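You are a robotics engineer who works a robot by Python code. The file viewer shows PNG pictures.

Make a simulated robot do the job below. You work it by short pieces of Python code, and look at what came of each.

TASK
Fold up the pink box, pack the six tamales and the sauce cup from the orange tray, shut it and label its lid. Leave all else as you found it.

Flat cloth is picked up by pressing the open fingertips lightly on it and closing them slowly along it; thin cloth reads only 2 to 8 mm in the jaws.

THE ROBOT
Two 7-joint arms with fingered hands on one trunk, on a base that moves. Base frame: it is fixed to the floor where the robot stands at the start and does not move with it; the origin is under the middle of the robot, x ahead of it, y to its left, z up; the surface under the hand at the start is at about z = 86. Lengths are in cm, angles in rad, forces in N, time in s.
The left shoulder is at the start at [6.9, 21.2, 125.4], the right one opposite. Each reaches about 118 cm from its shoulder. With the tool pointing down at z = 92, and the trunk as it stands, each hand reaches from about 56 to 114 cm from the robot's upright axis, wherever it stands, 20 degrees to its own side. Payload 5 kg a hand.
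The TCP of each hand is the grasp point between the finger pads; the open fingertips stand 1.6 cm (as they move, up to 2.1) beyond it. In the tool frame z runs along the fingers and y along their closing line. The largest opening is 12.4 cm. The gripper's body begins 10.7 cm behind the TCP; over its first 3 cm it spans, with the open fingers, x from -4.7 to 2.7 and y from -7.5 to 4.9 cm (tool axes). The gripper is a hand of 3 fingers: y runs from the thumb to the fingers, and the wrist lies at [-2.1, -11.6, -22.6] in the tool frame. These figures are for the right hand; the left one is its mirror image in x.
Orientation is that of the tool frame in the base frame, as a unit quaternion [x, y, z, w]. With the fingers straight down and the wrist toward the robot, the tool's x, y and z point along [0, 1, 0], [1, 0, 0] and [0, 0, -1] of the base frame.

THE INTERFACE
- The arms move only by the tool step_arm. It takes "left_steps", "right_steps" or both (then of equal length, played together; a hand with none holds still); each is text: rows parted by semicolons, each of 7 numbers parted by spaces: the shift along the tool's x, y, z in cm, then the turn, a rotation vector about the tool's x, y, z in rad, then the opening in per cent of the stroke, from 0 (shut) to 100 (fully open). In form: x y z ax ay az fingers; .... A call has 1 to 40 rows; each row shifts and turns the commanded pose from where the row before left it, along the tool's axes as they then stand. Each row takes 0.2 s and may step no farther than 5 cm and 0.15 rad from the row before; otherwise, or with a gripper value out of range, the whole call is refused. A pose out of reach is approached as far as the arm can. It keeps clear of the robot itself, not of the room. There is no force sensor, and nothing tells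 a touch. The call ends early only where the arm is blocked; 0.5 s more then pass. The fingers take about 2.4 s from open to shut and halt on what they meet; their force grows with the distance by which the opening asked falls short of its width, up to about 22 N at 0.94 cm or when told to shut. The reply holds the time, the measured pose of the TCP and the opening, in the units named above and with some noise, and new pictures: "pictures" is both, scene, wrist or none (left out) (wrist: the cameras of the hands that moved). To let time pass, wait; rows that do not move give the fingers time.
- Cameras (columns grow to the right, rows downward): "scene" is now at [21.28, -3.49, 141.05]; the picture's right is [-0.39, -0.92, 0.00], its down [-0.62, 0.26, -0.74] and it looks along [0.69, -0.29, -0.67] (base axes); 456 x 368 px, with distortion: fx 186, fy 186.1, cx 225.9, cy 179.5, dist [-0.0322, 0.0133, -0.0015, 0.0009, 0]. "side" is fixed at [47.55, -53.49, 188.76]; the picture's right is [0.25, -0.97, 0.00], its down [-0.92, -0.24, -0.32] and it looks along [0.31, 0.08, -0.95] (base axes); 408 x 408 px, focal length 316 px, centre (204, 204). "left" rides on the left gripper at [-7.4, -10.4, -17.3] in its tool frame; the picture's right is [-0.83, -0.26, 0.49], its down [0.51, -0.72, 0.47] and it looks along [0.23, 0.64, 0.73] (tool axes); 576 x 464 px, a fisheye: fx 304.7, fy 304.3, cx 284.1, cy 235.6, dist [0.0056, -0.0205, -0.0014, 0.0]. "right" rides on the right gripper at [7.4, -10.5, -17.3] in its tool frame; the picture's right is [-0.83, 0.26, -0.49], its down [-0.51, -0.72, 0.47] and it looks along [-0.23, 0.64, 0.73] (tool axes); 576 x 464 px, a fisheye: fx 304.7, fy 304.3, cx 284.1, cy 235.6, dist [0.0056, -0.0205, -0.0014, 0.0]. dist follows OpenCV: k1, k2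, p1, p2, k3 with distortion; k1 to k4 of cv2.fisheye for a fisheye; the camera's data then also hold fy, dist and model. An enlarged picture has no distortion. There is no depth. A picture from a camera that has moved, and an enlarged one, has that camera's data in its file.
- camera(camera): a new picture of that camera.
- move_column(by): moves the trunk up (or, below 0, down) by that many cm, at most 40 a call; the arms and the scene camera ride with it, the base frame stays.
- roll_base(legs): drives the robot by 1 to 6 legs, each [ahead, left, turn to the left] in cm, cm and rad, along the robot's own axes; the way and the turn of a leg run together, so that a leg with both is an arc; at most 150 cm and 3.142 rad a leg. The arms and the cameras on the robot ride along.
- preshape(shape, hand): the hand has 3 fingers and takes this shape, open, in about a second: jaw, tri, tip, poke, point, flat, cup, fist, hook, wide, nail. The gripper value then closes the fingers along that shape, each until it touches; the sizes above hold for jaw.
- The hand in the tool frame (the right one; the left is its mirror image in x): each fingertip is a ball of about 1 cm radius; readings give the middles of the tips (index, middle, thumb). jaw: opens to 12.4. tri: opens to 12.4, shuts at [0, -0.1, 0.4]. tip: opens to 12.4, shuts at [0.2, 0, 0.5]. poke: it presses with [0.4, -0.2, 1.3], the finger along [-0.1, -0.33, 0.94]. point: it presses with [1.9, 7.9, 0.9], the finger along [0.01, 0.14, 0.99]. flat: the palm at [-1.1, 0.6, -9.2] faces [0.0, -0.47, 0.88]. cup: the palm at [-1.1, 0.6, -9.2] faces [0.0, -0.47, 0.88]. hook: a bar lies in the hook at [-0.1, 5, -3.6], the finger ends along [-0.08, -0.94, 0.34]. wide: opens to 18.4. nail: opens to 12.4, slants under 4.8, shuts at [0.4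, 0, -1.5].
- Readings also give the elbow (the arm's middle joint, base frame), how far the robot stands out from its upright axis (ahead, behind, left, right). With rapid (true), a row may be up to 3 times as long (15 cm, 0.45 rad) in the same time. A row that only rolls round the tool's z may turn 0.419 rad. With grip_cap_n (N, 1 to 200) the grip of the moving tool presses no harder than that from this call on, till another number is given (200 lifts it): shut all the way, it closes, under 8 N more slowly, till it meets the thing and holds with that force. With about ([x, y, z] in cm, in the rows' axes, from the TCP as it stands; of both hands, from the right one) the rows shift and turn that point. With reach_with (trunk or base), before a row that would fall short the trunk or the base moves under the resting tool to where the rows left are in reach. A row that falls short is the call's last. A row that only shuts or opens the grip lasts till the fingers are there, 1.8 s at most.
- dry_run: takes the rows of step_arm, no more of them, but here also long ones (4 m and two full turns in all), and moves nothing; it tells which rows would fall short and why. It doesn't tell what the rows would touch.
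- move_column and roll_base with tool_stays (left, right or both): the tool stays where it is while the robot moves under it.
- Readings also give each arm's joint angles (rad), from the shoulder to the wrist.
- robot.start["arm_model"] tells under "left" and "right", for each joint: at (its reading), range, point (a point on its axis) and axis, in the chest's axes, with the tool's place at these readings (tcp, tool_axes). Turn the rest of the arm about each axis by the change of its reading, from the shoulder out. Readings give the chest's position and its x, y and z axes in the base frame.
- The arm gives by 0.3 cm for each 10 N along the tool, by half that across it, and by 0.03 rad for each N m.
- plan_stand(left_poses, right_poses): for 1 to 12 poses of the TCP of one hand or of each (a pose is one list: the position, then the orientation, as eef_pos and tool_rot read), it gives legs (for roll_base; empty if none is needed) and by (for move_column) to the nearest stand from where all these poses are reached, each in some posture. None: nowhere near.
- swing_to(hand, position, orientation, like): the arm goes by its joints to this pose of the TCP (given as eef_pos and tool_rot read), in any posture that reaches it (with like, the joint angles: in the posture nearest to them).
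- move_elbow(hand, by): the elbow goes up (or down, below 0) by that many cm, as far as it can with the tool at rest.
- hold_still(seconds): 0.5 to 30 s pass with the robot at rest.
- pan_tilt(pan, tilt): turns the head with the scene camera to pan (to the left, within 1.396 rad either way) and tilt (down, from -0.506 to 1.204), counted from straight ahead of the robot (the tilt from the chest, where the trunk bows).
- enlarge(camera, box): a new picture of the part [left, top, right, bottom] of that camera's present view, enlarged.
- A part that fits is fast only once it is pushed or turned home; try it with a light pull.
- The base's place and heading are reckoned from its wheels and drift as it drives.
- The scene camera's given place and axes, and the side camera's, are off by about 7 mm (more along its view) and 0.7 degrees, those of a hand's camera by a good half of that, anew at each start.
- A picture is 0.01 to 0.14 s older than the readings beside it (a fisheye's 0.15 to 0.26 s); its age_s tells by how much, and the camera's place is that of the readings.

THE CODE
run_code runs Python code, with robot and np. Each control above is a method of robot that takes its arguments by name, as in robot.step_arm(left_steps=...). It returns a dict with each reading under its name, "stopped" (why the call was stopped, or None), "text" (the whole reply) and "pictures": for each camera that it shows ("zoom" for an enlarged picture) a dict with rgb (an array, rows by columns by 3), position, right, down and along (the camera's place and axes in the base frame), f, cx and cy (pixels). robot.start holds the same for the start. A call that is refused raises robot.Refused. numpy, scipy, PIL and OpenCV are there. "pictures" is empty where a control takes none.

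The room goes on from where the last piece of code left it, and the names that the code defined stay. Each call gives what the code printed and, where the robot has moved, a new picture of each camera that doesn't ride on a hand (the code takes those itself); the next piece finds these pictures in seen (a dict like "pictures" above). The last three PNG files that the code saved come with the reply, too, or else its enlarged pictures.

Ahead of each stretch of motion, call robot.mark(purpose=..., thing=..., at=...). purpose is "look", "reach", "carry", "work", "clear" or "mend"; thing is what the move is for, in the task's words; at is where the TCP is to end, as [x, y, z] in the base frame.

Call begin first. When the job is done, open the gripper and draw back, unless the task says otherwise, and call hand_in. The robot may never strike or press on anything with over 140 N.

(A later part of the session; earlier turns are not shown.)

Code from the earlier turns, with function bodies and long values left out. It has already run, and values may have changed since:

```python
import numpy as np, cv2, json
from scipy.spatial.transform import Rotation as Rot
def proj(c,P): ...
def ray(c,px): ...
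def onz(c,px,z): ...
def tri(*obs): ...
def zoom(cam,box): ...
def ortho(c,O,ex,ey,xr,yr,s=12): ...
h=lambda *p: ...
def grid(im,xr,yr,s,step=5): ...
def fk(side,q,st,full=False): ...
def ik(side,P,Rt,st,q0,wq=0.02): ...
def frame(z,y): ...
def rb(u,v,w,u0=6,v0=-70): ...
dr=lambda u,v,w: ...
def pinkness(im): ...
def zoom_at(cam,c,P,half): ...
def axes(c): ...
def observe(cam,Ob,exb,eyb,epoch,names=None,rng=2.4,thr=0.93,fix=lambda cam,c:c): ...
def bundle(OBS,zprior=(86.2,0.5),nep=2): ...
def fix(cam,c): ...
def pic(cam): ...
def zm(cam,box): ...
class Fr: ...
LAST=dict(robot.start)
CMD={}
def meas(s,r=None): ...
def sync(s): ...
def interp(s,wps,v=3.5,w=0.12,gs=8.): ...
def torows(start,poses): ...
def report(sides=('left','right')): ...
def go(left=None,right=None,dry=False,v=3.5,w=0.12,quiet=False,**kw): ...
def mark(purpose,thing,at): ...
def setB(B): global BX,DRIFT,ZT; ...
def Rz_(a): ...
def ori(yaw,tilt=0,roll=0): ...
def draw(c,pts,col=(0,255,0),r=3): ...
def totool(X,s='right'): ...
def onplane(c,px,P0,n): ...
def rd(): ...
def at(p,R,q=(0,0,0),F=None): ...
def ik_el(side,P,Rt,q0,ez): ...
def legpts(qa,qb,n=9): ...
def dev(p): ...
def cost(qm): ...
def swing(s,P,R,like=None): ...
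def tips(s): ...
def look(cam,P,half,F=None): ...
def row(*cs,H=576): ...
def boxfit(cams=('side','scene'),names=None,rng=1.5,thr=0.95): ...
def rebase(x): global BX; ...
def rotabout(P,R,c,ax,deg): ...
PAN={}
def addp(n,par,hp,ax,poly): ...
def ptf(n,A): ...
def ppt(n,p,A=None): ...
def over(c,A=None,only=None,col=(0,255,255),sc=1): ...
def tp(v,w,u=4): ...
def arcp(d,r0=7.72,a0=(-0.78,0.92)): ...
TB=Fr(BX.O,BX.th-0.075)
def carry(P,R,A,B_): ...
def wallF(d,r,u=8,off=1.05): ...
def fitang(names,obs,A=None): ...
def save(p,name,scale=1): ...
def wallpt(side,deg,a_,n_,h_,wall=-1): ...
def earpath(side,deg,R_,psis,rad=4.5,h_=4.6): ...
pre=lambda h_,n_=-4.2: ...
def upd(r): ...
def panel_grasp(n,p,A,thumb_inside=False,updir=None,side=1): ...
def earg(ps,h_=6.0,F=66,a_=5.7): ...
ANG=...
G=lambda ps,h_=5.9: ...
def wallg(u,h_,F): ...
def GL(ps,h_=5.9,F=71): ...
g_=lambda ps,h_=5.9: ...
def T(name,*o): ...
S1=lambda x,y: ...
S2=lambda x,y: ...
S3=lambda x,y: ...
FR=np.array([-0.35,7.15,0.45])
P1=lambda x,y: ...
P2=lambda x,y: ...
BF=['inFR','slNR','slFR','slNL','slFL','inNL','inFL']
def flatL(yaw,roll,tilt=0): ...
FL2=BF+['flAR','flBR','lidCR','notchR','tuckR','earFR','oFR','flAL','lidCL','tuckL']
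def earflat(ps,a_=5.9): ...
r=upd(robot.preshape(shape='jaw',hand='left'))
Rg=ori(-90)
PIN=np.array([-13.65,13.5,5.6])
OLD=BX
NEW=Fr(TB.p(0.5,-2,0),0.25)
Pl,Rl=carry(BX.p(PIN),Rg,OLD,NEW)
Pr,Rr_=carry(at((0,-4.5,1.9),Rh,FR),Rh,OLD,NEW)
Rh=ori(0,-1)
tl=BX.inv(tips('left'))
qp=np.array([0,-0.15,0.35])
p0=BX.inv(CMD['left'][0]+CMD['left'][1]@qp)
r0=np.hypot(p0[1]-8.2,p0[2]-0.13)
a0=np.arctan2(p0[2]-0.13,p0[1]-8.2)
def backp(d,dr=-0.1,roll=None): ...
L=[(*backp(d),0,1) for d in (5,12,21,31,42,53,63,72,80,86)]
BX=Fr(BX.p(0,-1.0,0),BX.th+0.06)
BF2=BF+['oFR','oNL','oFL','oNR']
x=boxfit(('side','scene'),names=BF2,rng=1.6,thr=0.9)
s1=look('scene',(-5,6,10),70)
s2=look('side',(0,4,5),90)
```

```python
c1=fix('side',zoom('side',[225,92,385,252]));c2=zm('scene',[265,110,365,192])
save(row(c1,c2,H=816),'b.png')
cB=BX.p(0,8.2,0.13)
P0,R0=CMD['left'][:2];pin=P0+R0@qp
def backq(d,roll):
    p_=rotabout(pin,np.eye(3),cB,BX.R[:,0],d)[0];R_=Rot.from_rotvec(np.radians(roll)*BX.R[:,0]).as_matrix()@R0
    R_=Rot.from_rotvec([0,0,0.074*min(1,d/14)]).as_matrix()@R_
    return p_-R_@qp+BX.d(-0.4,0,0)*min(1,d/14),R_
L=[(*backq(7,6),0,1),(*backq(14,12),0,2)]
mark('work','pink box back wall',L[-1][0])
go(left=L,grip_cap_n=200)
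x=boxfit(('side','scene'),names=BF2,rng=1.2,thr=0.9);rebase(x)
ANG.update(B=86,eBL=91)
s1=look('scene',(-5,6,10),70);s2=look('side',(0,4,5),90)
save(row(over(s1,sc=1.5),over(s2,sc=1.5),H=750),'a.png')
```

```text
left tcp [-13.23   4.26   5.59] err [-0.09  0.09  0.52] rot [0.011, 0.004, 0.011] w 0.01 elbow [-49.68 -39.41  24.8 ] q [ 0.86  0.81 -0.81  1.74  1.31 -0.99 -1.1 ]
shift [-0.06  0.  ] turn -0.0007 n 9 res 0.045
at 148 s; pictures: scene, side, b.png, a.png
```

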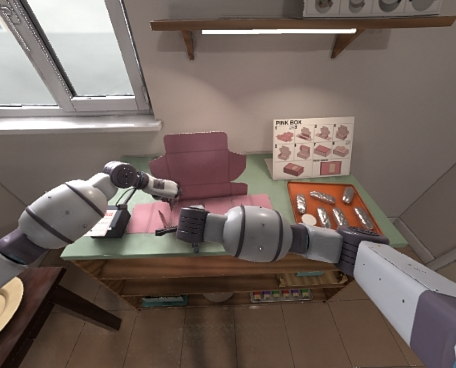

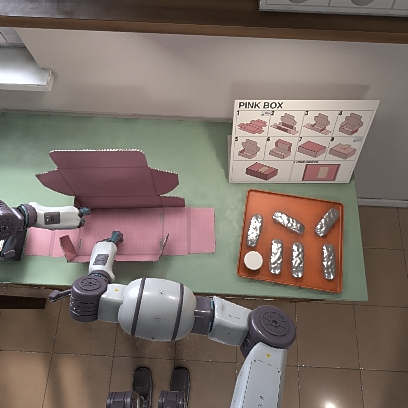

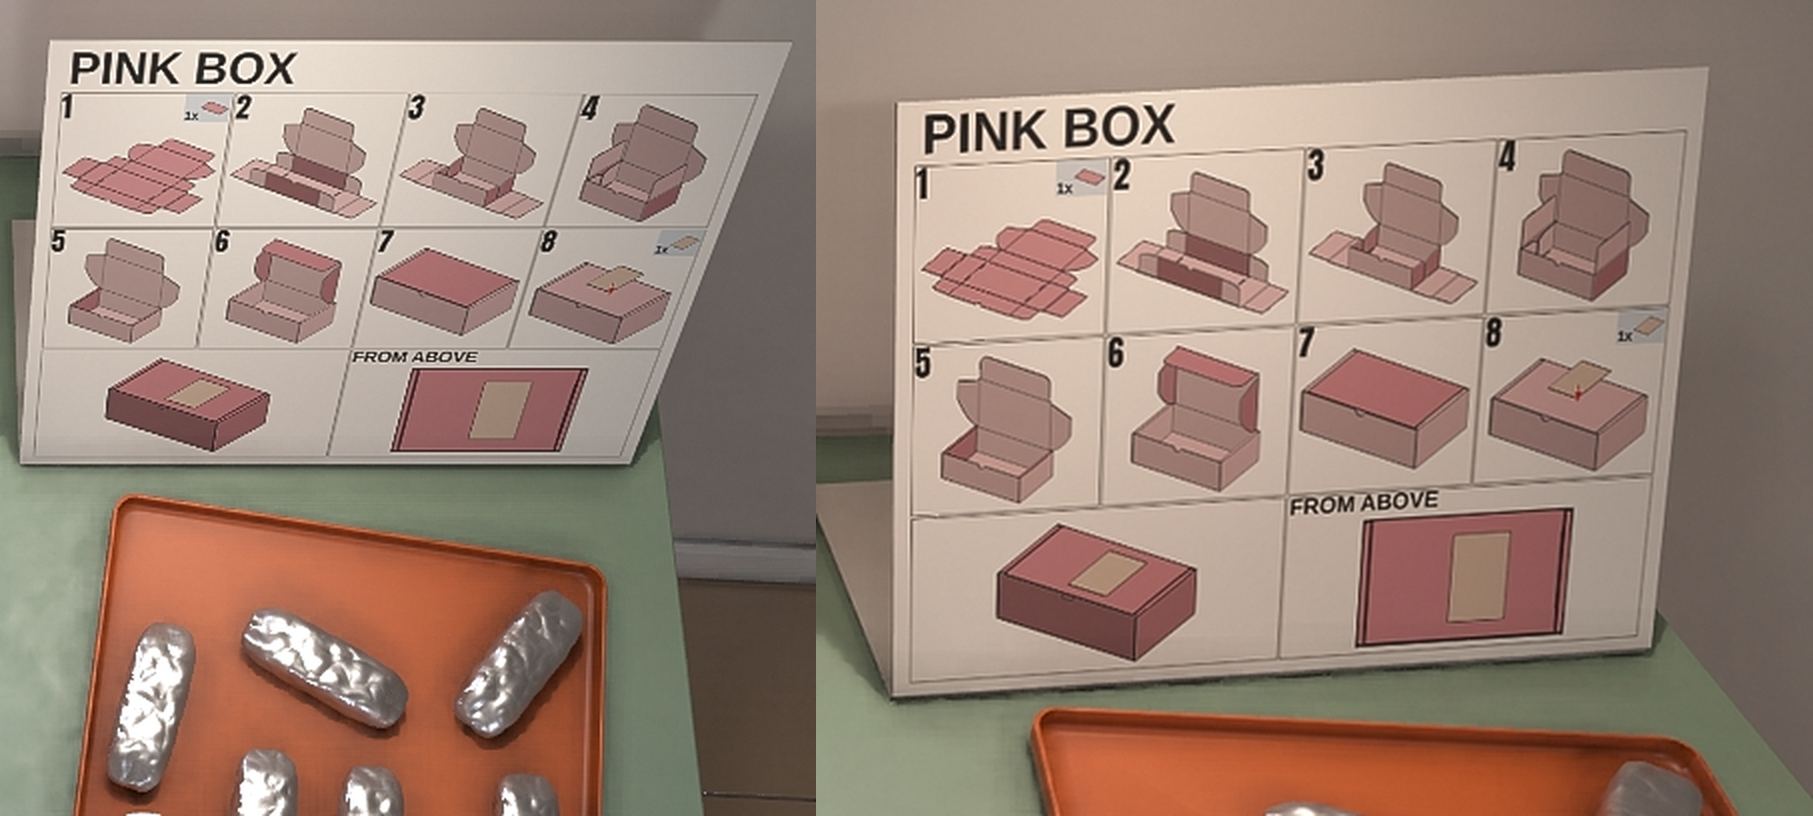

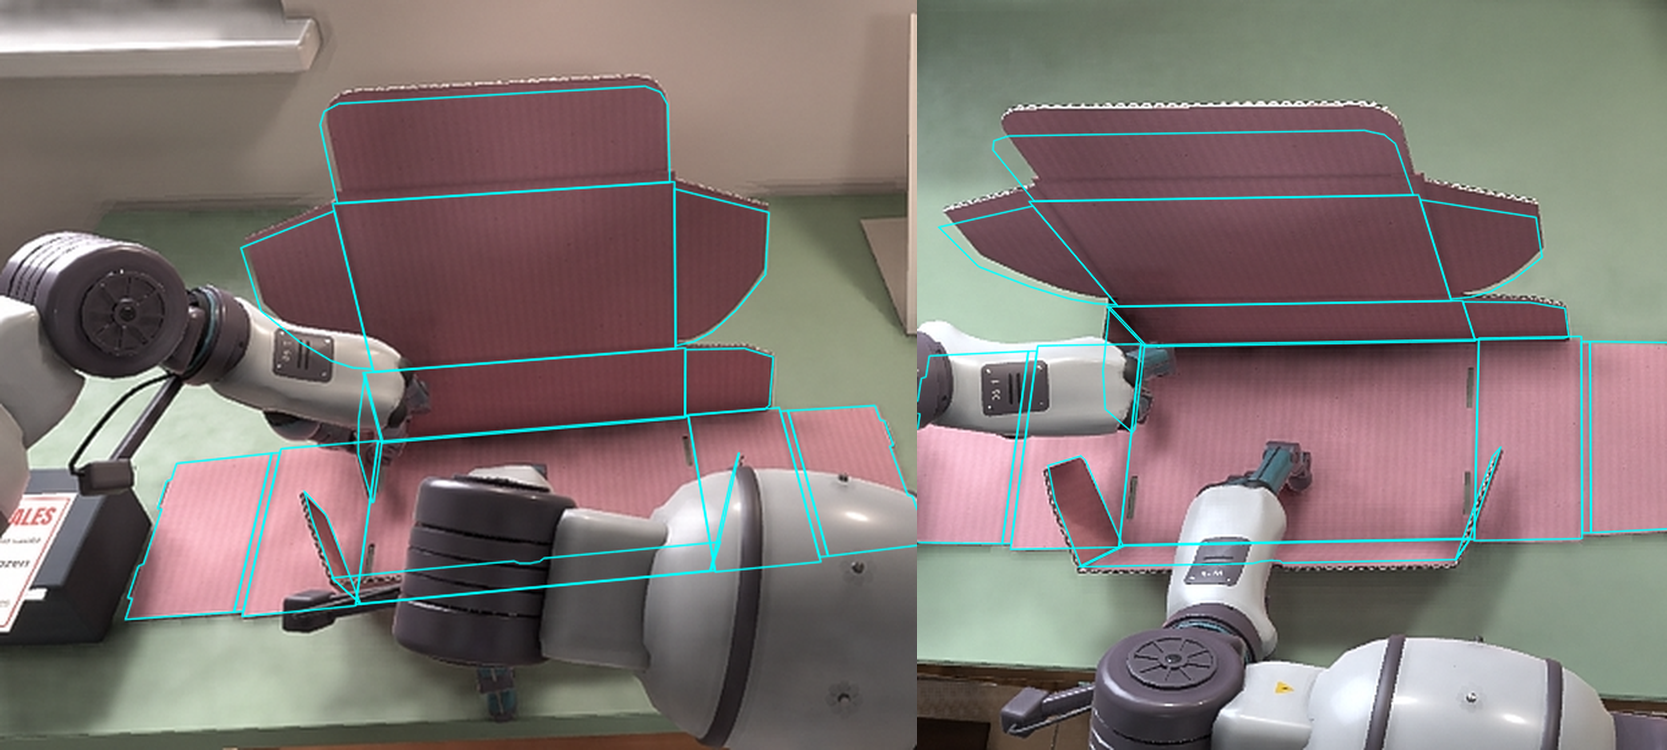

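```python
for n,p,q in [('card TL',(50,42),(896,102)),('card BL',(20,463),(891,695)),('card TR',(792,43),(1708,68))]:
    T(n,(c1,np.array(p)/2),(c2,np.array([q[0]-816,q[1]])*c2['rgb'].shape[0]/816))
ANG.update(B=83,lid=-2.5,eBR=0,F=69)
IR=np.array([1.59,11.81,-2.97]);MR=np.array([-1.51,12.55,-1.82]);Rf=ori(78)
def eb(ps,a_,h_): return ppt('eBR',(13.5+a_,8.2+h_,-1.0),dict(ANG,eBR=ps))
pre=at((25.5,11.5,8),Rf,IR)
Rr=[(CMD['right'][0]+[0,0,11],None,100,3),(BX.p(22,-8,14),ori(45),100,6),(pre+[0,0,3],Rf,100,5)]
sw=[(at((19.8,10.9,5.4),Rf,IR),Rf,100,3)]+[(at(eb(p_,5.6,5.2),Rf,IR),Rf,100,1) for p_ in (15,35,55,72)]+[(at(eb(p_,a_,h_),Rf,MR),Rf,100,1) for p_,a_,h_ in ((95,4.4,5.0),(115,5.0,5.6),(135,5.3,5.8),(152,5.4,5.8),(165,5.4,5.8),(174,5.4,5.8))]
print([BX.inv(p[0]+p[1]@np.array([-2.1,-11.6,-22.6])) for p in Rr+sw[:1]])
go(right=Rr+sw,dry=True)
mark('reach','pink box back right ear',Rr[-1][0])
go(right=Rr)
r=upd(robot.preshape(shape='flat',hand='right'));print(r['right_fingertips'])
x=boxfit(('side','scene'),names=BF2,rng=1.2,thr=0.9);report()
s1=look('scene',(5,6,10),70);s2=look('side',(12,4,5),90)
save(row(over(s1,sc=1.5),over(s2,sc=1.5),H=750),'a.png')
```

```text
card TL [36.71 31.2  26.53] [0.06 0.06]
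card BL [36.45 16.41  0.49] [0.03 0.03]
card TR [78.51 30.43 26.49] [0.02 0.02]
Traceback (most recent call last):
  File "code83", line 9, in <module>
    print([BX.inv(p[0]+p[1]@np.array([-2.1,-11.6,-22.6])) for p in Rr+sw[:1]])
                       ~~~~^~~~~~~~~~~~~~~~~~~~~~~~~~~~~
ValueError: matmul: Input operand 0 does not have enough dimensions (has 0, gufunc core with signature (n?,k),(k,m?)->(n?,m?) requires 1)
at 148 s; pictures: none, as the robot has not moved
```

```python
import inspect
print(ANG)
print('pre',pre)
for x in Rr: print(None if x[0] is None else BX.inv(x[0]).round(1), x[2:], None if x[1] is None else np.round(x[1],2).tolist())
for x in sw: print(None if x[0] is None else BX.inv(x[0]).round(1), x[2:])
go(right=Rr+sw,dry=True)
```

```text
{'F': 69, 'B': 83, 'lid': -2.5, 'tuck': 0.0, 'eFR': 70, 'eBR': 0, 'oR': 0.0, 'sR': 0.0, 'iR': 0.0, 'fR': 0.0, 'eFL': 68, 'eBL': 91, 'oL': 0.0, 'sL': 0.0, 'iL': 0.0, 'fL': 0.0}
pre [ 85.22 -54.75  91.15]
[ -1.7 -10.4  11.9] (100, 3) None
[22. -8. 14.] (100, 6) [[-0.87, 0.48, 0.0], [0.48, 0.87, 0.0], [0.0, 0.0, -1.0]]
[37.4 10.6  8. ] (100, 5) [[-1.0, -0.07, 0.0], [-0.07, 1.0, 0.0], [0.0, 0.0, -1.0]]
[31.7 10.   2.4] (100, 3)
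[31.1  7.5  2.3] (100, 1)
[30.6  5.6  2.6] (100, 1)
[29.5  4.   2.8] (100, 1)
[28.2  3.   2.9] (100, 1)
[26.2  0.3  3.8] (100, 1)
[24.3 -0.2  4.4] (100, 1)
[22.5  0.3  4.6] (100, 1)
[21.2  1.3  4.5] (100, 1)
[20.5  2.4  4.3] (100, 1)
[20.2  3.2  4.2] (100, 1)
27 rows: every row is in reach
right fingertips at the last pose, as now bent (base frame): [[72.0, -33.1, 89.9], [74.4, -32.6, 89.9], [73.8, -47.3, 90.1]]
at 148 s; pictures: scene, side
```

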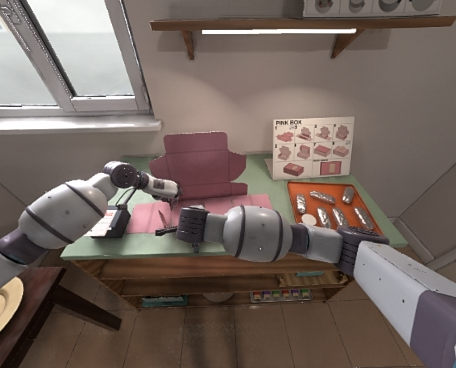

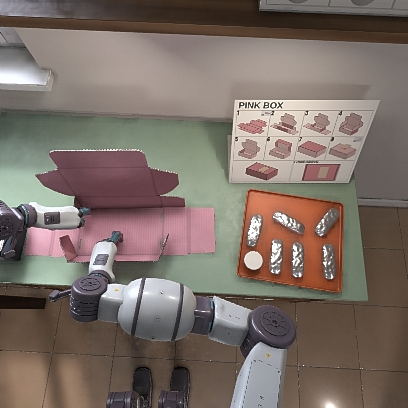

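```python
mark('reach','back-right ear of the pink box',Rr[-1][0])
go(right=Rr)
r=upd(robot.preshape(shape='flat',hand='right'))
print(r['text'][:900])
report()
c1=look('side',(10,4,4),70);c2=pic('right')
save(row(over(c1),over(c2)),'a.png')
```

```text
right tcp [36.87 10.43  8.06] err [-0.51 -0.17  0.03] rot [-0.002, 0.015, 0.001] w 12.38 elbow [ 58.24 -33.37  33.77] q [ 1.22  0.8  -1.06  1.19  1.81 -1.25 -1.2 ]
time: 151.9
left_eef_pos: [65.12, -8.12, 91.45]
left_tool_rot: [0.969, 0.138, 0.202, -0.038]
left_gripper_width: 0.02
left_shape: jaw
left_fingertips: [[-0.85, 0.52, 0.4], [1.57, 0.61, 0.28], [0.02, -1.15, 0.39]]
left_joint angles: [0.857, 0.81, -0.819, 1.731, 1.318, -0.997, -1.108]
left_elbow: [13.4, 15.43, 110.81]
right_eef_pos: [84.77, -54.4, 94.1]
right_tool_rot: [-0.034, 0.999, 0.001, -0.002]
right_gripper_width: 0.01
right_shape: flat
right_fingertips: [[1.64, 11.93, -3.01], [-1.49, 12.58, -1.92], [5.92, 6.36, -5.51]]
right_joint angles: [1.216, 0.805, -1.065, 1.19, 1.794, -1.244, -1.187]
right_elbow: [49.02, -86.79, 119.91]
trunk travel left (down, up): [-54.7, 1.6]
robot x, y, heading: [3.24, -43.62, 0.262]
stands out: [81.5, 26.0, 63.7, 62.5]
chest position: [2.64, -43.78, 136.84]
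chest axes: [[0.949, 0.2576, -0.1819], [-0.2619, 0.9651, 0.0001], [0.1756, 0.0475, 0.9833]]
head pa
left tcp [-12.98   4.17   5.33] err [0.09 0.01 0.26] rot [0.005, 0.003, 0.004] w 0.02 elbow [-49.91 -39.03  24.69] q [ 0.86  0.81 -0.82  1.73  1.32 -1.   -1.11]
right tcp [36.92 10.26  7.98] err [-0.46 -0.34 -0.05] rot [-0.003, 0.003, -0.003] w 0.01 elbow [ 58.17 -33.05  33.79] q [ 1.22  0.81 -1.06  1.19  1.79 -1.24 -1.19]
at 152 s; pictures: scene, side, a.png
```

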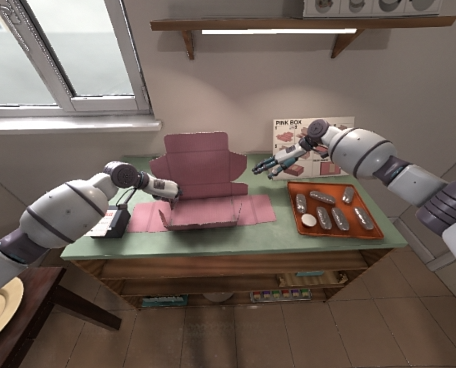

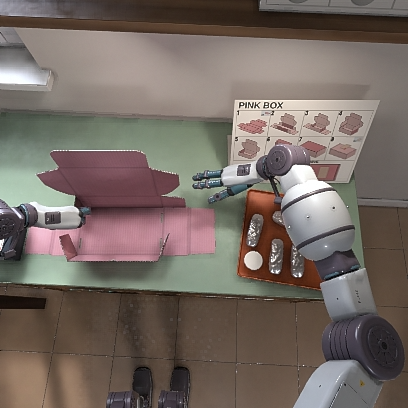

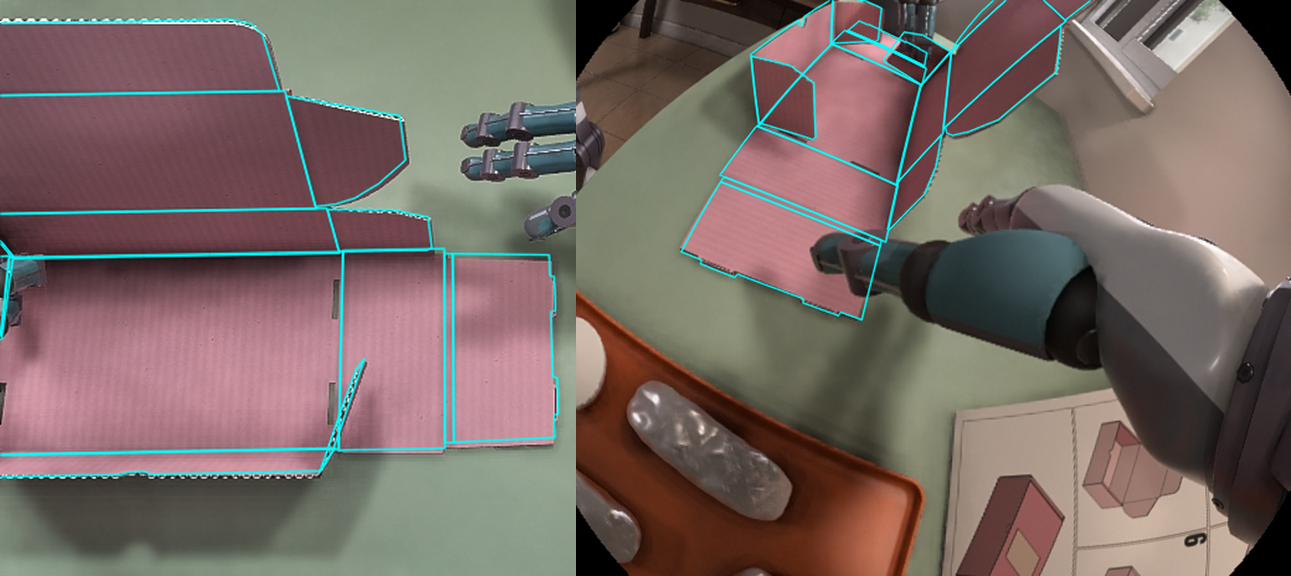

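```python
sync('right');CMD['right'][2]=100.
mark('work','back-right ear of the pink box',sw[-1][0])
go(right=sw[:6])
c1=look('side',(5,4,4),70);c2=pic('right');c3=look('scene',(10,4,4),50)
save(row(over(c1),c2,c3),'a.png')
```

```text
right tcp [26.65  0.37  3.88] err [0.47 0.09 0.09] rot [0.001, 0.004, -0.005] w 0.01 elbow [ 60.94 -37.96  31.67] q [ 1.1   0.89 -1.13  1.59  1.67 -1.03 -0.91]
at 154 s; pictures: scene, side, a.png
```

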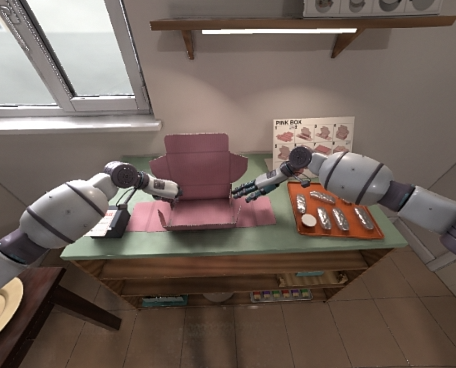

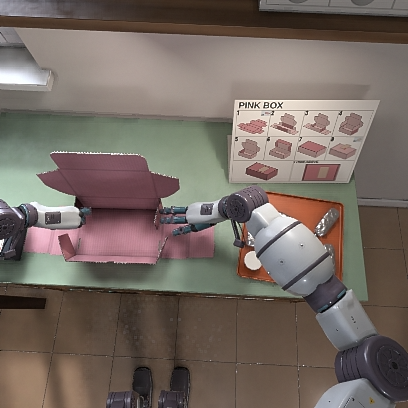

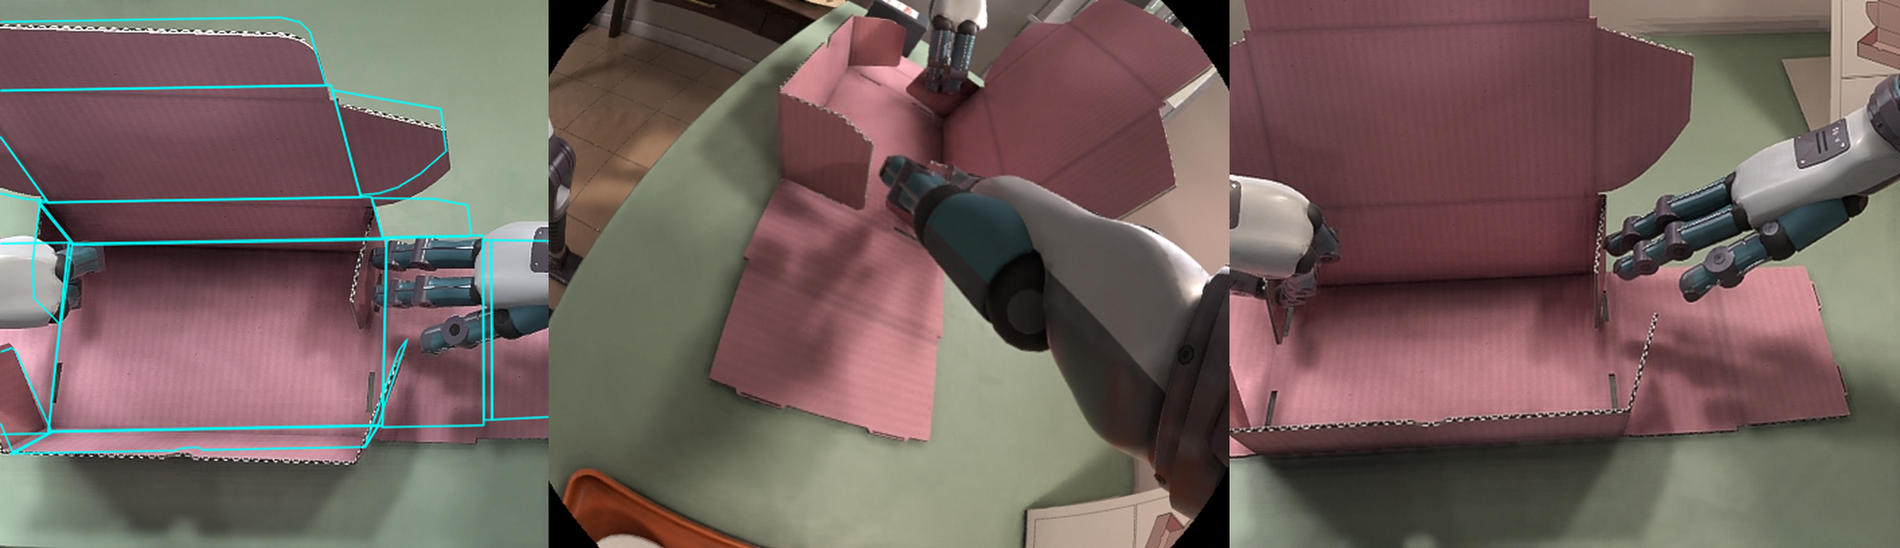

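```python
print(BF,BF2)
print({k:(v[0],np.round(v[3],1).tolist()) for k,v in PAN.items()})
print(tips('right'))
```

```text
['inFR', 'slNR', 'slFR', 'slNL', 'slFL', 'inNL', 'inFL'] ['inFR', 'slNR', 'slFR', 'slNL', 'slFL', 'inNL', 'inFL', 'oFR', 'oNL', 'oFL', 'oNR']
{'base': (None, [[-13.8, -8.2, 0.2], [13.8, -8.2, 0.2], [13.8, 8.2, 0.2], [-13.8, 8.2, 0.2]]), 'F': ('base', [[-13.5, -8.2, 0.2], [-13.5, -16.4, 0.2], [-1.0, -16.4, 0.2], [-0.7, -15.7, 0.2], [0.0, -15.4, 0.2], [0.7, -15.7, 0.2], [1.0, -16.4, 0.2], [13.5, -16.4, 0.2], [13.5, -8.2, 0.2]]), 'B': ('base', [[-13.5, 8.2, 0.2], [-13.5, 16.4, 0.2], [13.5, 16.4, 0.2], [13.5, 8.2, 0.2]]), 'lid': ('B', [[-12.6, 16.4, 0.2], [-12.6, 32.3, 0.2], [12.6, 32.3, 0.2], [12.6, 16.4, 0.2]]), 'tuck': ('lid', [[-12.3, 32.3, 0.2], [-12.2, 38.5, 0.2], [-11.7, 39.5, 0.2], [-10.6, 40.0, 0.2], [10.6, 40.0, 0.2], [11.7, 39.5, 0.2], [12.2, 38.5, 0.2], [12.3, 32.3, 0.2]]), 'eFR': ('F', [[13.5, -8.5, 0.2], [13.5, -16.2, 0.2], [18.6, -15.8, 0.2], [21.2, -14.6, 0.2], [21.2, -8.9, 0.2], [20.8, -8.5, 0.2]]), 'eBR': ('B', [[13.5, 8.5, 0.2], [13.5, 16.2, 0.2], [18.6, 15.8, 0.2], [21.2, 14.6, 0.2], [21.2, 8.9, 0.2], [20.8, 8.5, 0.2]]), 'oR': ('base', [[13.8, -8.3, 0.2], [22.2, -8.3, 0.2], [22.2, 8.3, 0.2], [13.8, 8.3, 0.2]]), 'sR': ('oR', [[22.2, -7.8, 0.2], [22.9, -7.8, 0.2], [22.9, 7.8, 0.2], [22.2, 7.8, 0.2]]), 'iR': ('sR', [[22.9, -7.8, 0.2], [30.9, -7.6, 0.2], [30.9, -5.8, 0.2], [31.2, -5.7, 0.2], [31.2, -2.8, 0.2], [30.9, -2.7, 0.2], [30.9, 2.7, 0.2], [31.2, 2.8, 0.2], [31.2, 5.7, 0.2], [30.9, 5.8, 0.2], [30.9, 7.6, 0.2], [22.9, 7.8, 0.2]]), 'fR': ('lid', [[12.6, 16.7, 0.2], [14.2, 17.0, 0.2], [15.8, 17.9, 0.2], [17.8, 20.0, 0.2], [20.0, 23.3, 0.2], [20.0, 29.1, 0.2], [12.6, 31.7, 0.2]]), 'eFL': ('F', [[-13.5, -8.5, 0.2], [-13.5, -16.2, 0.2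], [-18.6, -15.8, 0.2], [-21.2, -14.6, 0.2], [-21.2, -8.9, 0.2], [-20.8, -8.5, 0.2]]), 'eBL': ('B', [[-13.5, 8.5, 0.2], [-13.5, 16.2, 0.2], [-18.6, 15.8, 0.2], [-21.2, 14.6, 0.2], [-21.2, 8.9, 0.2], [-20.8, 8.5, 0.2]]), 'oL': ('base', [[-13.8, -8.3, 0.2], [-22.2, -8.3, 0.2], [-22.2, 8.3, 0.2], [-13.8, 8.3, 0.2]]), 'sL': ('oL', [[-22.2, -7.8, 0.2], [-22.9, -7.8, 0.2], [-22.9, 7.8, 0.2], [-22.2, 7.8, 0.2]]), 'iL': ('sL', [[-22.9, -7.8, 0.2], [-30.9, -7.6, 0.2], [-30.9, -5.8, 0.2], [-31.2, -5.7, 0.2], [-31.2, -2.8, 0.2], [-30.9, -2.7, 0.2], [-30.9, 2.7, 0.2], [-31.2, 2.8, 0.2], [-31.2, 5.7, 0.2], [-30.9, 5.8, 0.2], [-30.9, 7.6, 0.2], [-22.9, 7.8, 0.2]]), 'fL': ('lid', [[-12.6, 16.7, 0.2], [-14.2, 17.0, 0.2], [-15.8, 17.9, 0.2], [-17.8, 20.0, 0.2], [-20.0, 23.3, 0.2], [-20.0, 29.1, 0.2], [-12.6, 31.7, 0.2]])}
[[ 69.97 -35.5   93.16]
 [ 73.05 -34.26  92.32]
 [ 66.92 -40.65  95.76]]
at 154 s; pictures: none, as the robot has not moved
```

```python
def pivot(c,deg):
    global BX
    cw=BX.p(c[0],c[1],0);Q=Rot.from_rotvec([0,0,np.radians(deg)]).as_matrix()
    BX=Fr(cw+Q@(BX.O-cw),BX.th+np.radians(deg))
BXold=BX
pivot((-13,6),-2.7)
for i in range(2):
    x=boxfit(names=['inFR','slNR','slNL','slFL','inNL','oNR','oFR'],rng=1.2,thr=0.9);rebase(x)
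ANG.update(eBR=95)
c1=look('side',(5,4,4),70);c3=look('scene',(5,4,4),55)
save(row(over(c1),over(c3)),'a.png')
print(TB.inv(BX.O),BX.th,[BX.inv(p).round(1) for p in tips('right')],[BX.inv(p).round(1) for p in tips('left')])
```

```text
shift [0.12 0.4 ] turn 0.0016 n 5 res 0.068
shift [ 0.03 -0.02] turn 0.0004 n 4 res 0.041
[-1.18 -3.76  0.  ] 0.23492506394987234 [array([14.7,  2.2,  7. ]), array([14.2,  5.4,  6.2]), array([19. , -2. ,  9.6])] [array([-12.5,   3.4,   4.6]), array([-12.5,   5.4,   5.6]), array([-14.3,   4. ,   5. ])]
at 154 s; pictures: a.png
```

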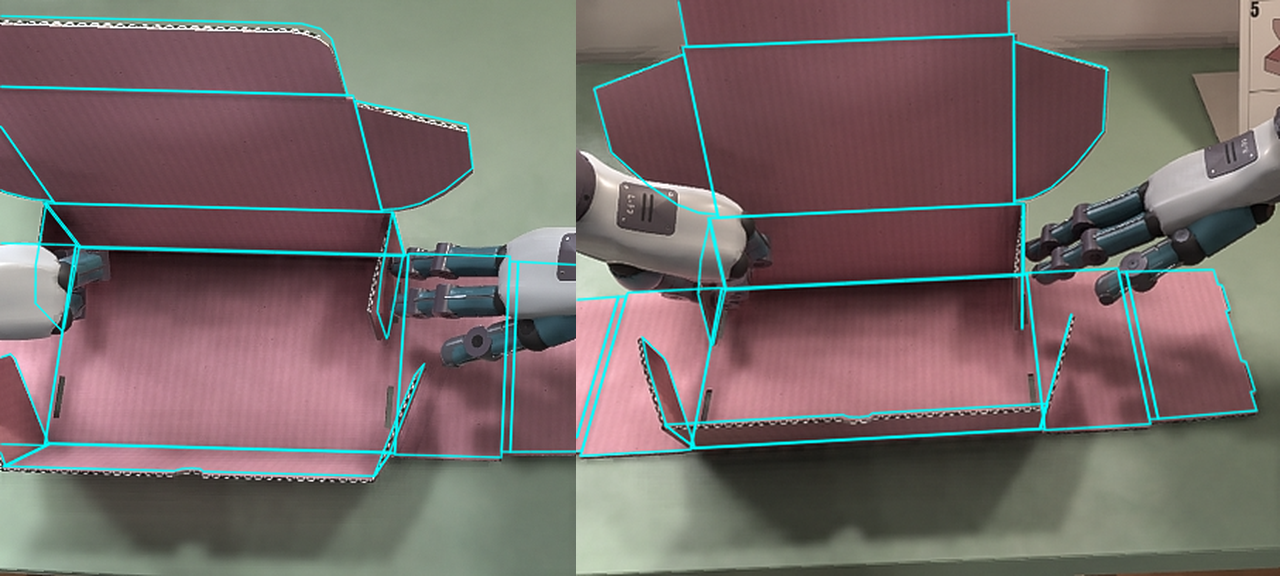

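```python
sw2=[]
for x in sw[6:]:
    P,R=carry(x[0],x[1] if x[1] is not None else Rf,BXold,BX);sw2.append((P+np.array([0,0,0.15])+BX.d(-0.4,0,0),R,100,1))
mark('work','back-right ear of the pink box',sw2[-1][0])
go(right=sw2[:3])
c1=look('side',(5,4,4),70);c3=look('scene',(5,4,4),55)
ANG.update(eBR=145)
save(row(over(c1),over(c3)),'a.png')
print([BX.inv(p).round(1) for p in tips('right')])
```

```text
right tcp [20.93  1.55  4.6 ] err [ 0.12  0.21 -0.01] rot [-0.002, 0.002, 0.003] w 11.91 elbow [ 60.5  -32.79  30.96] q [ 1.13  0.84 -1.17  1.64  1.58 -1.   -0.74]
[array([9. , 2.5, 7.7]), array([8.3, 5.6, 7.2]), array([13.1, -1.9, 10.4])]
at 155 s; pictures: scene, side, a.png
```

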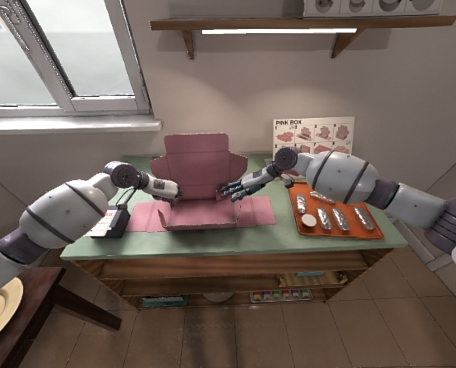

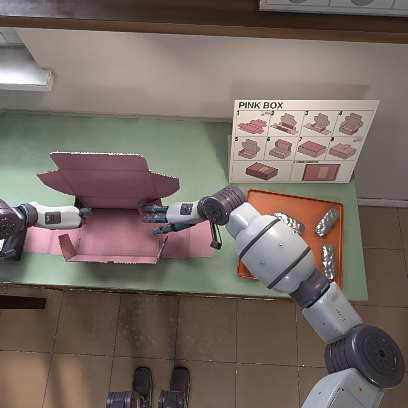

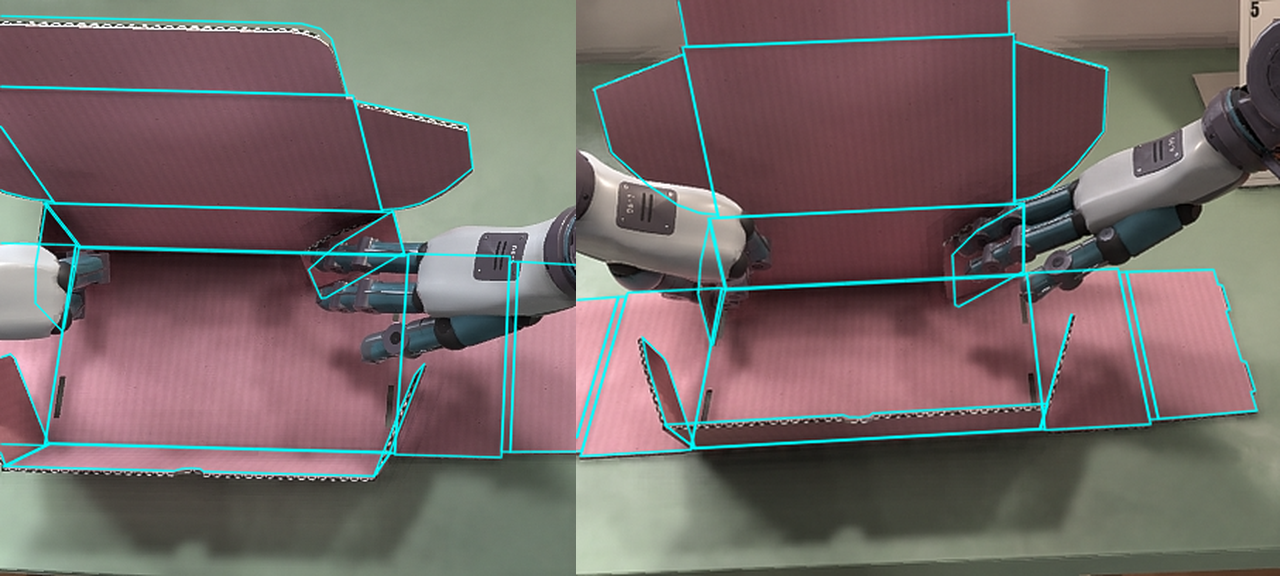

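```python
Rf2=sw2[0][1]
e1=(sw2[3][0]+np.array([0,0,-0.5]),Rf2,100,1);e2=(sw2[4][0]+np.array([0,0,-0.5])+BX.d(0,0.2,0),Rf2,100,1)
Rs=ori(85)
preS=at((35.5,3.5,7.0),Rs,MR)
back=[(None,None,100,1),(sw2[2][0],Rf2,100,1),(sw2[1][0]+np.array([0,0,0.2]),Rf2,100,1),(sw2[0][0]+np.array([0,0,0.4]),Rf2,100,1),(sw2[0][0]+BX.d(4,0.3,0.8),Rf2,100,1),(preS,Rs,100,5)]
go(right=[e1,e2]+back,dry=True)
go(right=[e1,e2])
ANG.update(eBR=172)
c1=look('side',(5,4,4),70)
mark('clear','back-right ear of the pink box',preS)
go(right=back[1:])
ANG.update(eBR=90)
c2=look('side',(5,4,4),70);c3=look('scene',(5,4,4),55)
save(row(c1,over(c2),over(c3)),'a.png')
report()
```

```text
12 rows: every row is in reach
right fingertips at the last pose, as now bent (base frame): [[73.6, -56.8, 94.2], [76.3, -55.0, 93.8], [70.8, -62.1, 97.1]]
right tcp [20.08  3.48  3.93] err [0.28 0.11 0.04] rot [-0.003, 0.005, 0.005] w 11.91 elbow [ 59.25 -31.22  30.46] q [ 1.14  0.79 -1.17  1.57  1.59 -1.01 -0.77]
right tcp [48.12  1.09  4.97] err [ 0.25  0.19 -0.21] rot [-0.005, 0.009, 0.001] w 11.91 elbow [ 67.94 -40.6   35.26] q [ 1.06  1.07 -1.04  1.37  1.94 -1.24 -1.38]
left tcp [-13.04   3.71   5.5 ] err [ 0.08 -0.1   0.43] rot [0.003, 0.005, 0.003] w 0.01 elbow [-47.6  -41.17  24.58] q [ 0.86  0.81 -0.82  1.73  1.32 -1.   -1.11]
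right tcp [48.12  1.09  4.97] err [ 0.25  0.19 -0.21] rot [-0.005, 0.009, 0.001] w 11.91 elbow [ 67.94 -40.6   35.26] q [ 1.06  1.07 -1.04  1.37  1.94 -1.24 -1.38]
at 159 s; pictures: scene, side, a.png
```

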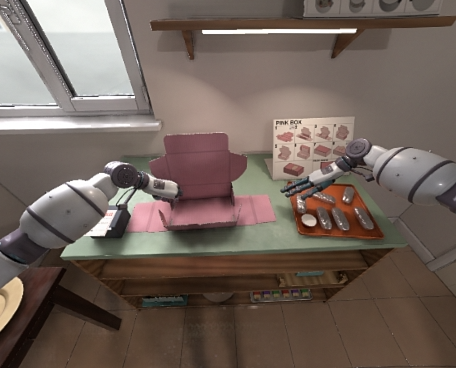

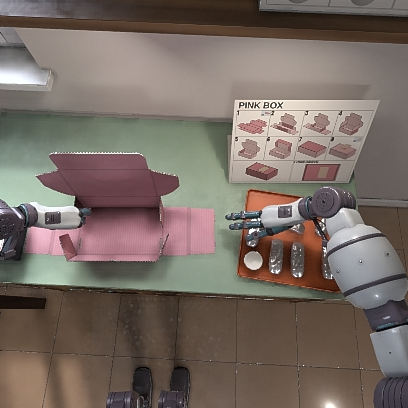

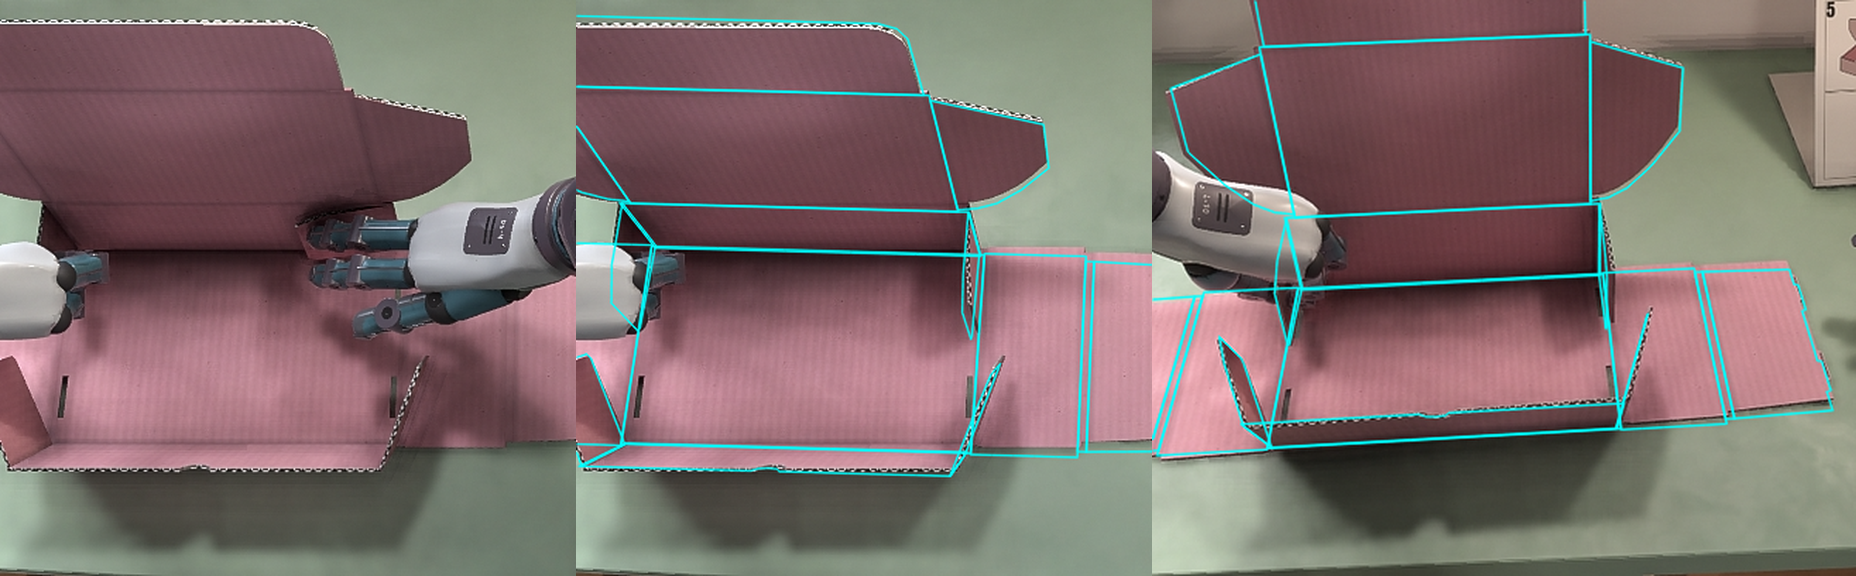

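```python
pivot((-13,6),1.2)
for i in range(2):
    x=boxfit(names=['inFR','slNR','slNL','slFL','inNL','oNR','oFR'],rng=1.2,thr=0.9);rebase(x)
ANG.update(eBR=84,B=84)
c1=look('side',(-15,2,4),55);c3=look('scene',(-15,2,4),45);c4=pic('left');c5=look('right',(0,2,6),110)
save(np.vstack([row(over(c1),over(c3),H=600),row(over(c4),over(c5),H=600)[:,:1200]]),'a.png')
print(TB.inv(BX.O),BX.th,[BX.inv(p).round(2) for p in tips('left')],BX.inv(CMD['left'][0]),BX.inv(meas('left')[0]),np.round(BX.R.T@CMD['left'][1],2))
```

```text
shift [0.01 0.14] turn 0.0076 n 5 res 0.035
shift [ 0.03 -0.01] turn 0.0006 n 5 res 0.045
Traceback (most recent call last):
  File "code91", line 6, in <module>
    save(np.vstack([row(over(c1),over(c3),H=600),row(over(c4),over(c5),H=600)[:,:1200]]),'a.png')
         ~~~~~~~~~^^^^^^^^^^^^^^^^^^^^^^^^^^^^^^^^^^^^^^^^^^^^^^^^^^^^^^^^^^^^^^^^^^^^^^
ValueError: all the input array dimensions except for the concatenation axis must match exactly, but along dimension 1, the array at index 0 has size 1333 and the array at index 1 has size 1200
at 159 s; pictures: 1790_zoom.png, 1792_zoom.png, 1795_zoom.png
```

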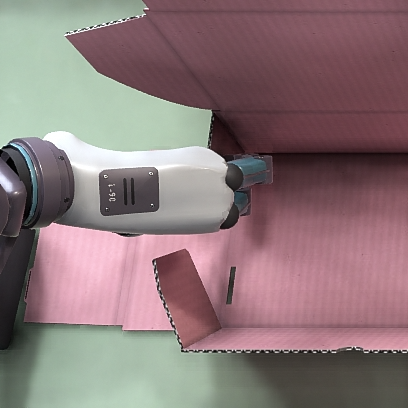

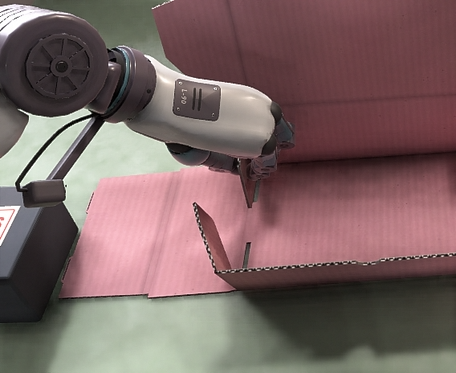

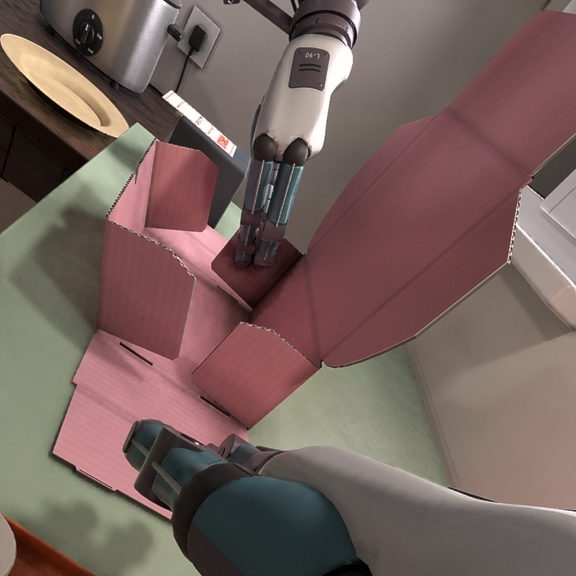

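```python
save(row(over(c4),over(c5)),'a.png')
print(TB.inv(BX.O),BX.th,[BX.inv(p).round(2) for p in tips('left')],BX.inv(CMD['left'][0]),BX.inv(meas('left')[0]),np.round(BX.R.T@CMD['left'][1],2))
print(BX.inv(cB),BX.inv(pin))
```

```text
[-1.02 -3.35  0.  ] 0.2640715960030945 [array([-12.53,   3.16,   4.69]), array([-12.56,   5.21,   5.79]), array([-14.26,   3.77,   5.25])] [-13.18   3.79   5.07] [-13.1    3.69   5.5 ] [[-0.01  1.   -0.02]
 [ 0.92  0.02  0.4 ]
 [ 0.4  -0.02 -0.92]]
[-0.12  8.03  0.13] [-12.96   5.16   5.56]
at 159 s; pictures: a.png
```

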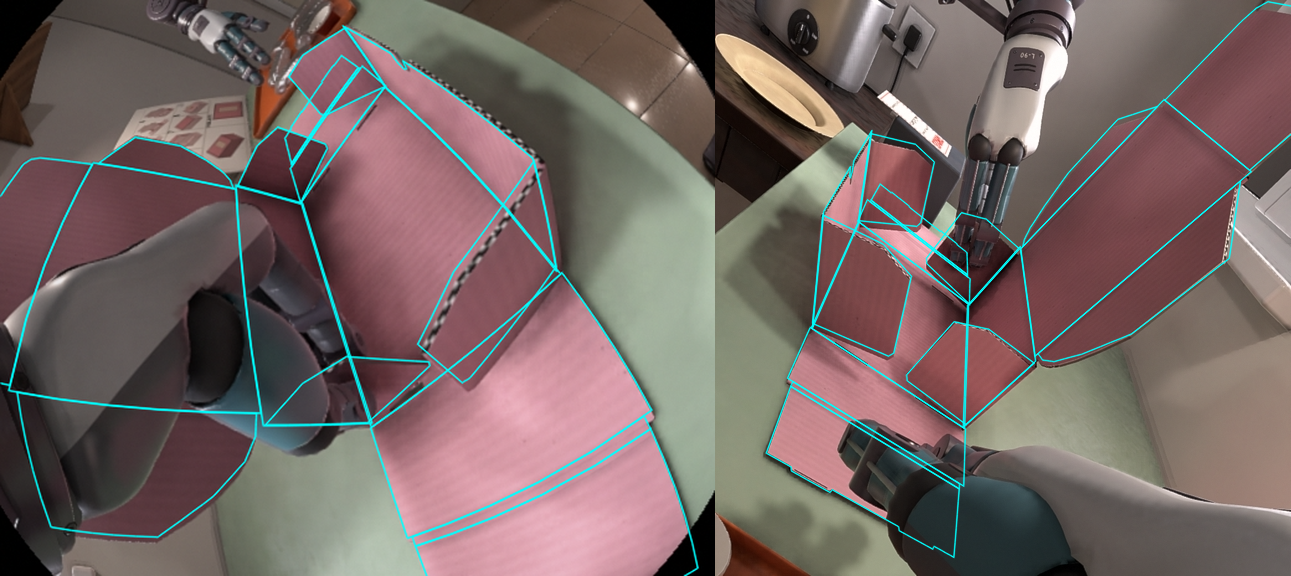

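```python
L0=(CMD['left'][0].copy(),CMD['left'][1].copy())
Pm,_=meas('left');dpress=np.array([0,0,CMD['left'][0][2]-Pm[2]]);print(dpress)
def leftpose(dB,tip,press):
    P,R=L0[0]-dpress,L0[1]
    P,R=rotabout(P,R,BX.p(0,8.1,0.13),BX.R[:,0],dB)
    P,R=rotabout(P,R,BX.p(-13.8,0,0),-BX.R[:,1],tip)
    return P+np.array([0,0,-press]),R
wl=[(*leftpose(4,0,0.55),0,2),(*leftpose(8.5,0,0.75),0,2),(*leftpose(8.5,6,0.75),0,3),(*leftpose(8.5,12,0.75),0,3)]
go(left=wl,dry=True)
mark('work','pink box',wl[-1][0])
go(left=wl)
c1=look('side',(0,2,4),80);c3=look('scene',(0,2,4),70);c5=look('right',(0,2,6),130)
save(row(c1,c3,c5),'a.png')
print([BX.inv(p).round(2) for p in tips('left')])
```

```text
[ 0.    0.   -0.43]
10 rows: every row is in reach
left fingertips at the last pose, as now bent (base frame): [[63.9, -8.1, 89.5], [65.5, -7.4, 90.8], [63.8, -6.3, 89.7]]
left tcp [-14.08   3.05   4.53] err [0.11 0.01 0.45] rot [0.006, 0.001, -0.004] w 0.01 elbow [-51.6  -45.66  23.26] q [ 0.69  0.88 -0.73  1.76  1.53 -0.72 -1.36]
[array([-13.34,   2.7 ,   3.98]), array([-13.45,   4.57,   5.26]), array([-15.07,   3.22,   4.07])]
at 161 s; pictures: scene, side, a.png
```

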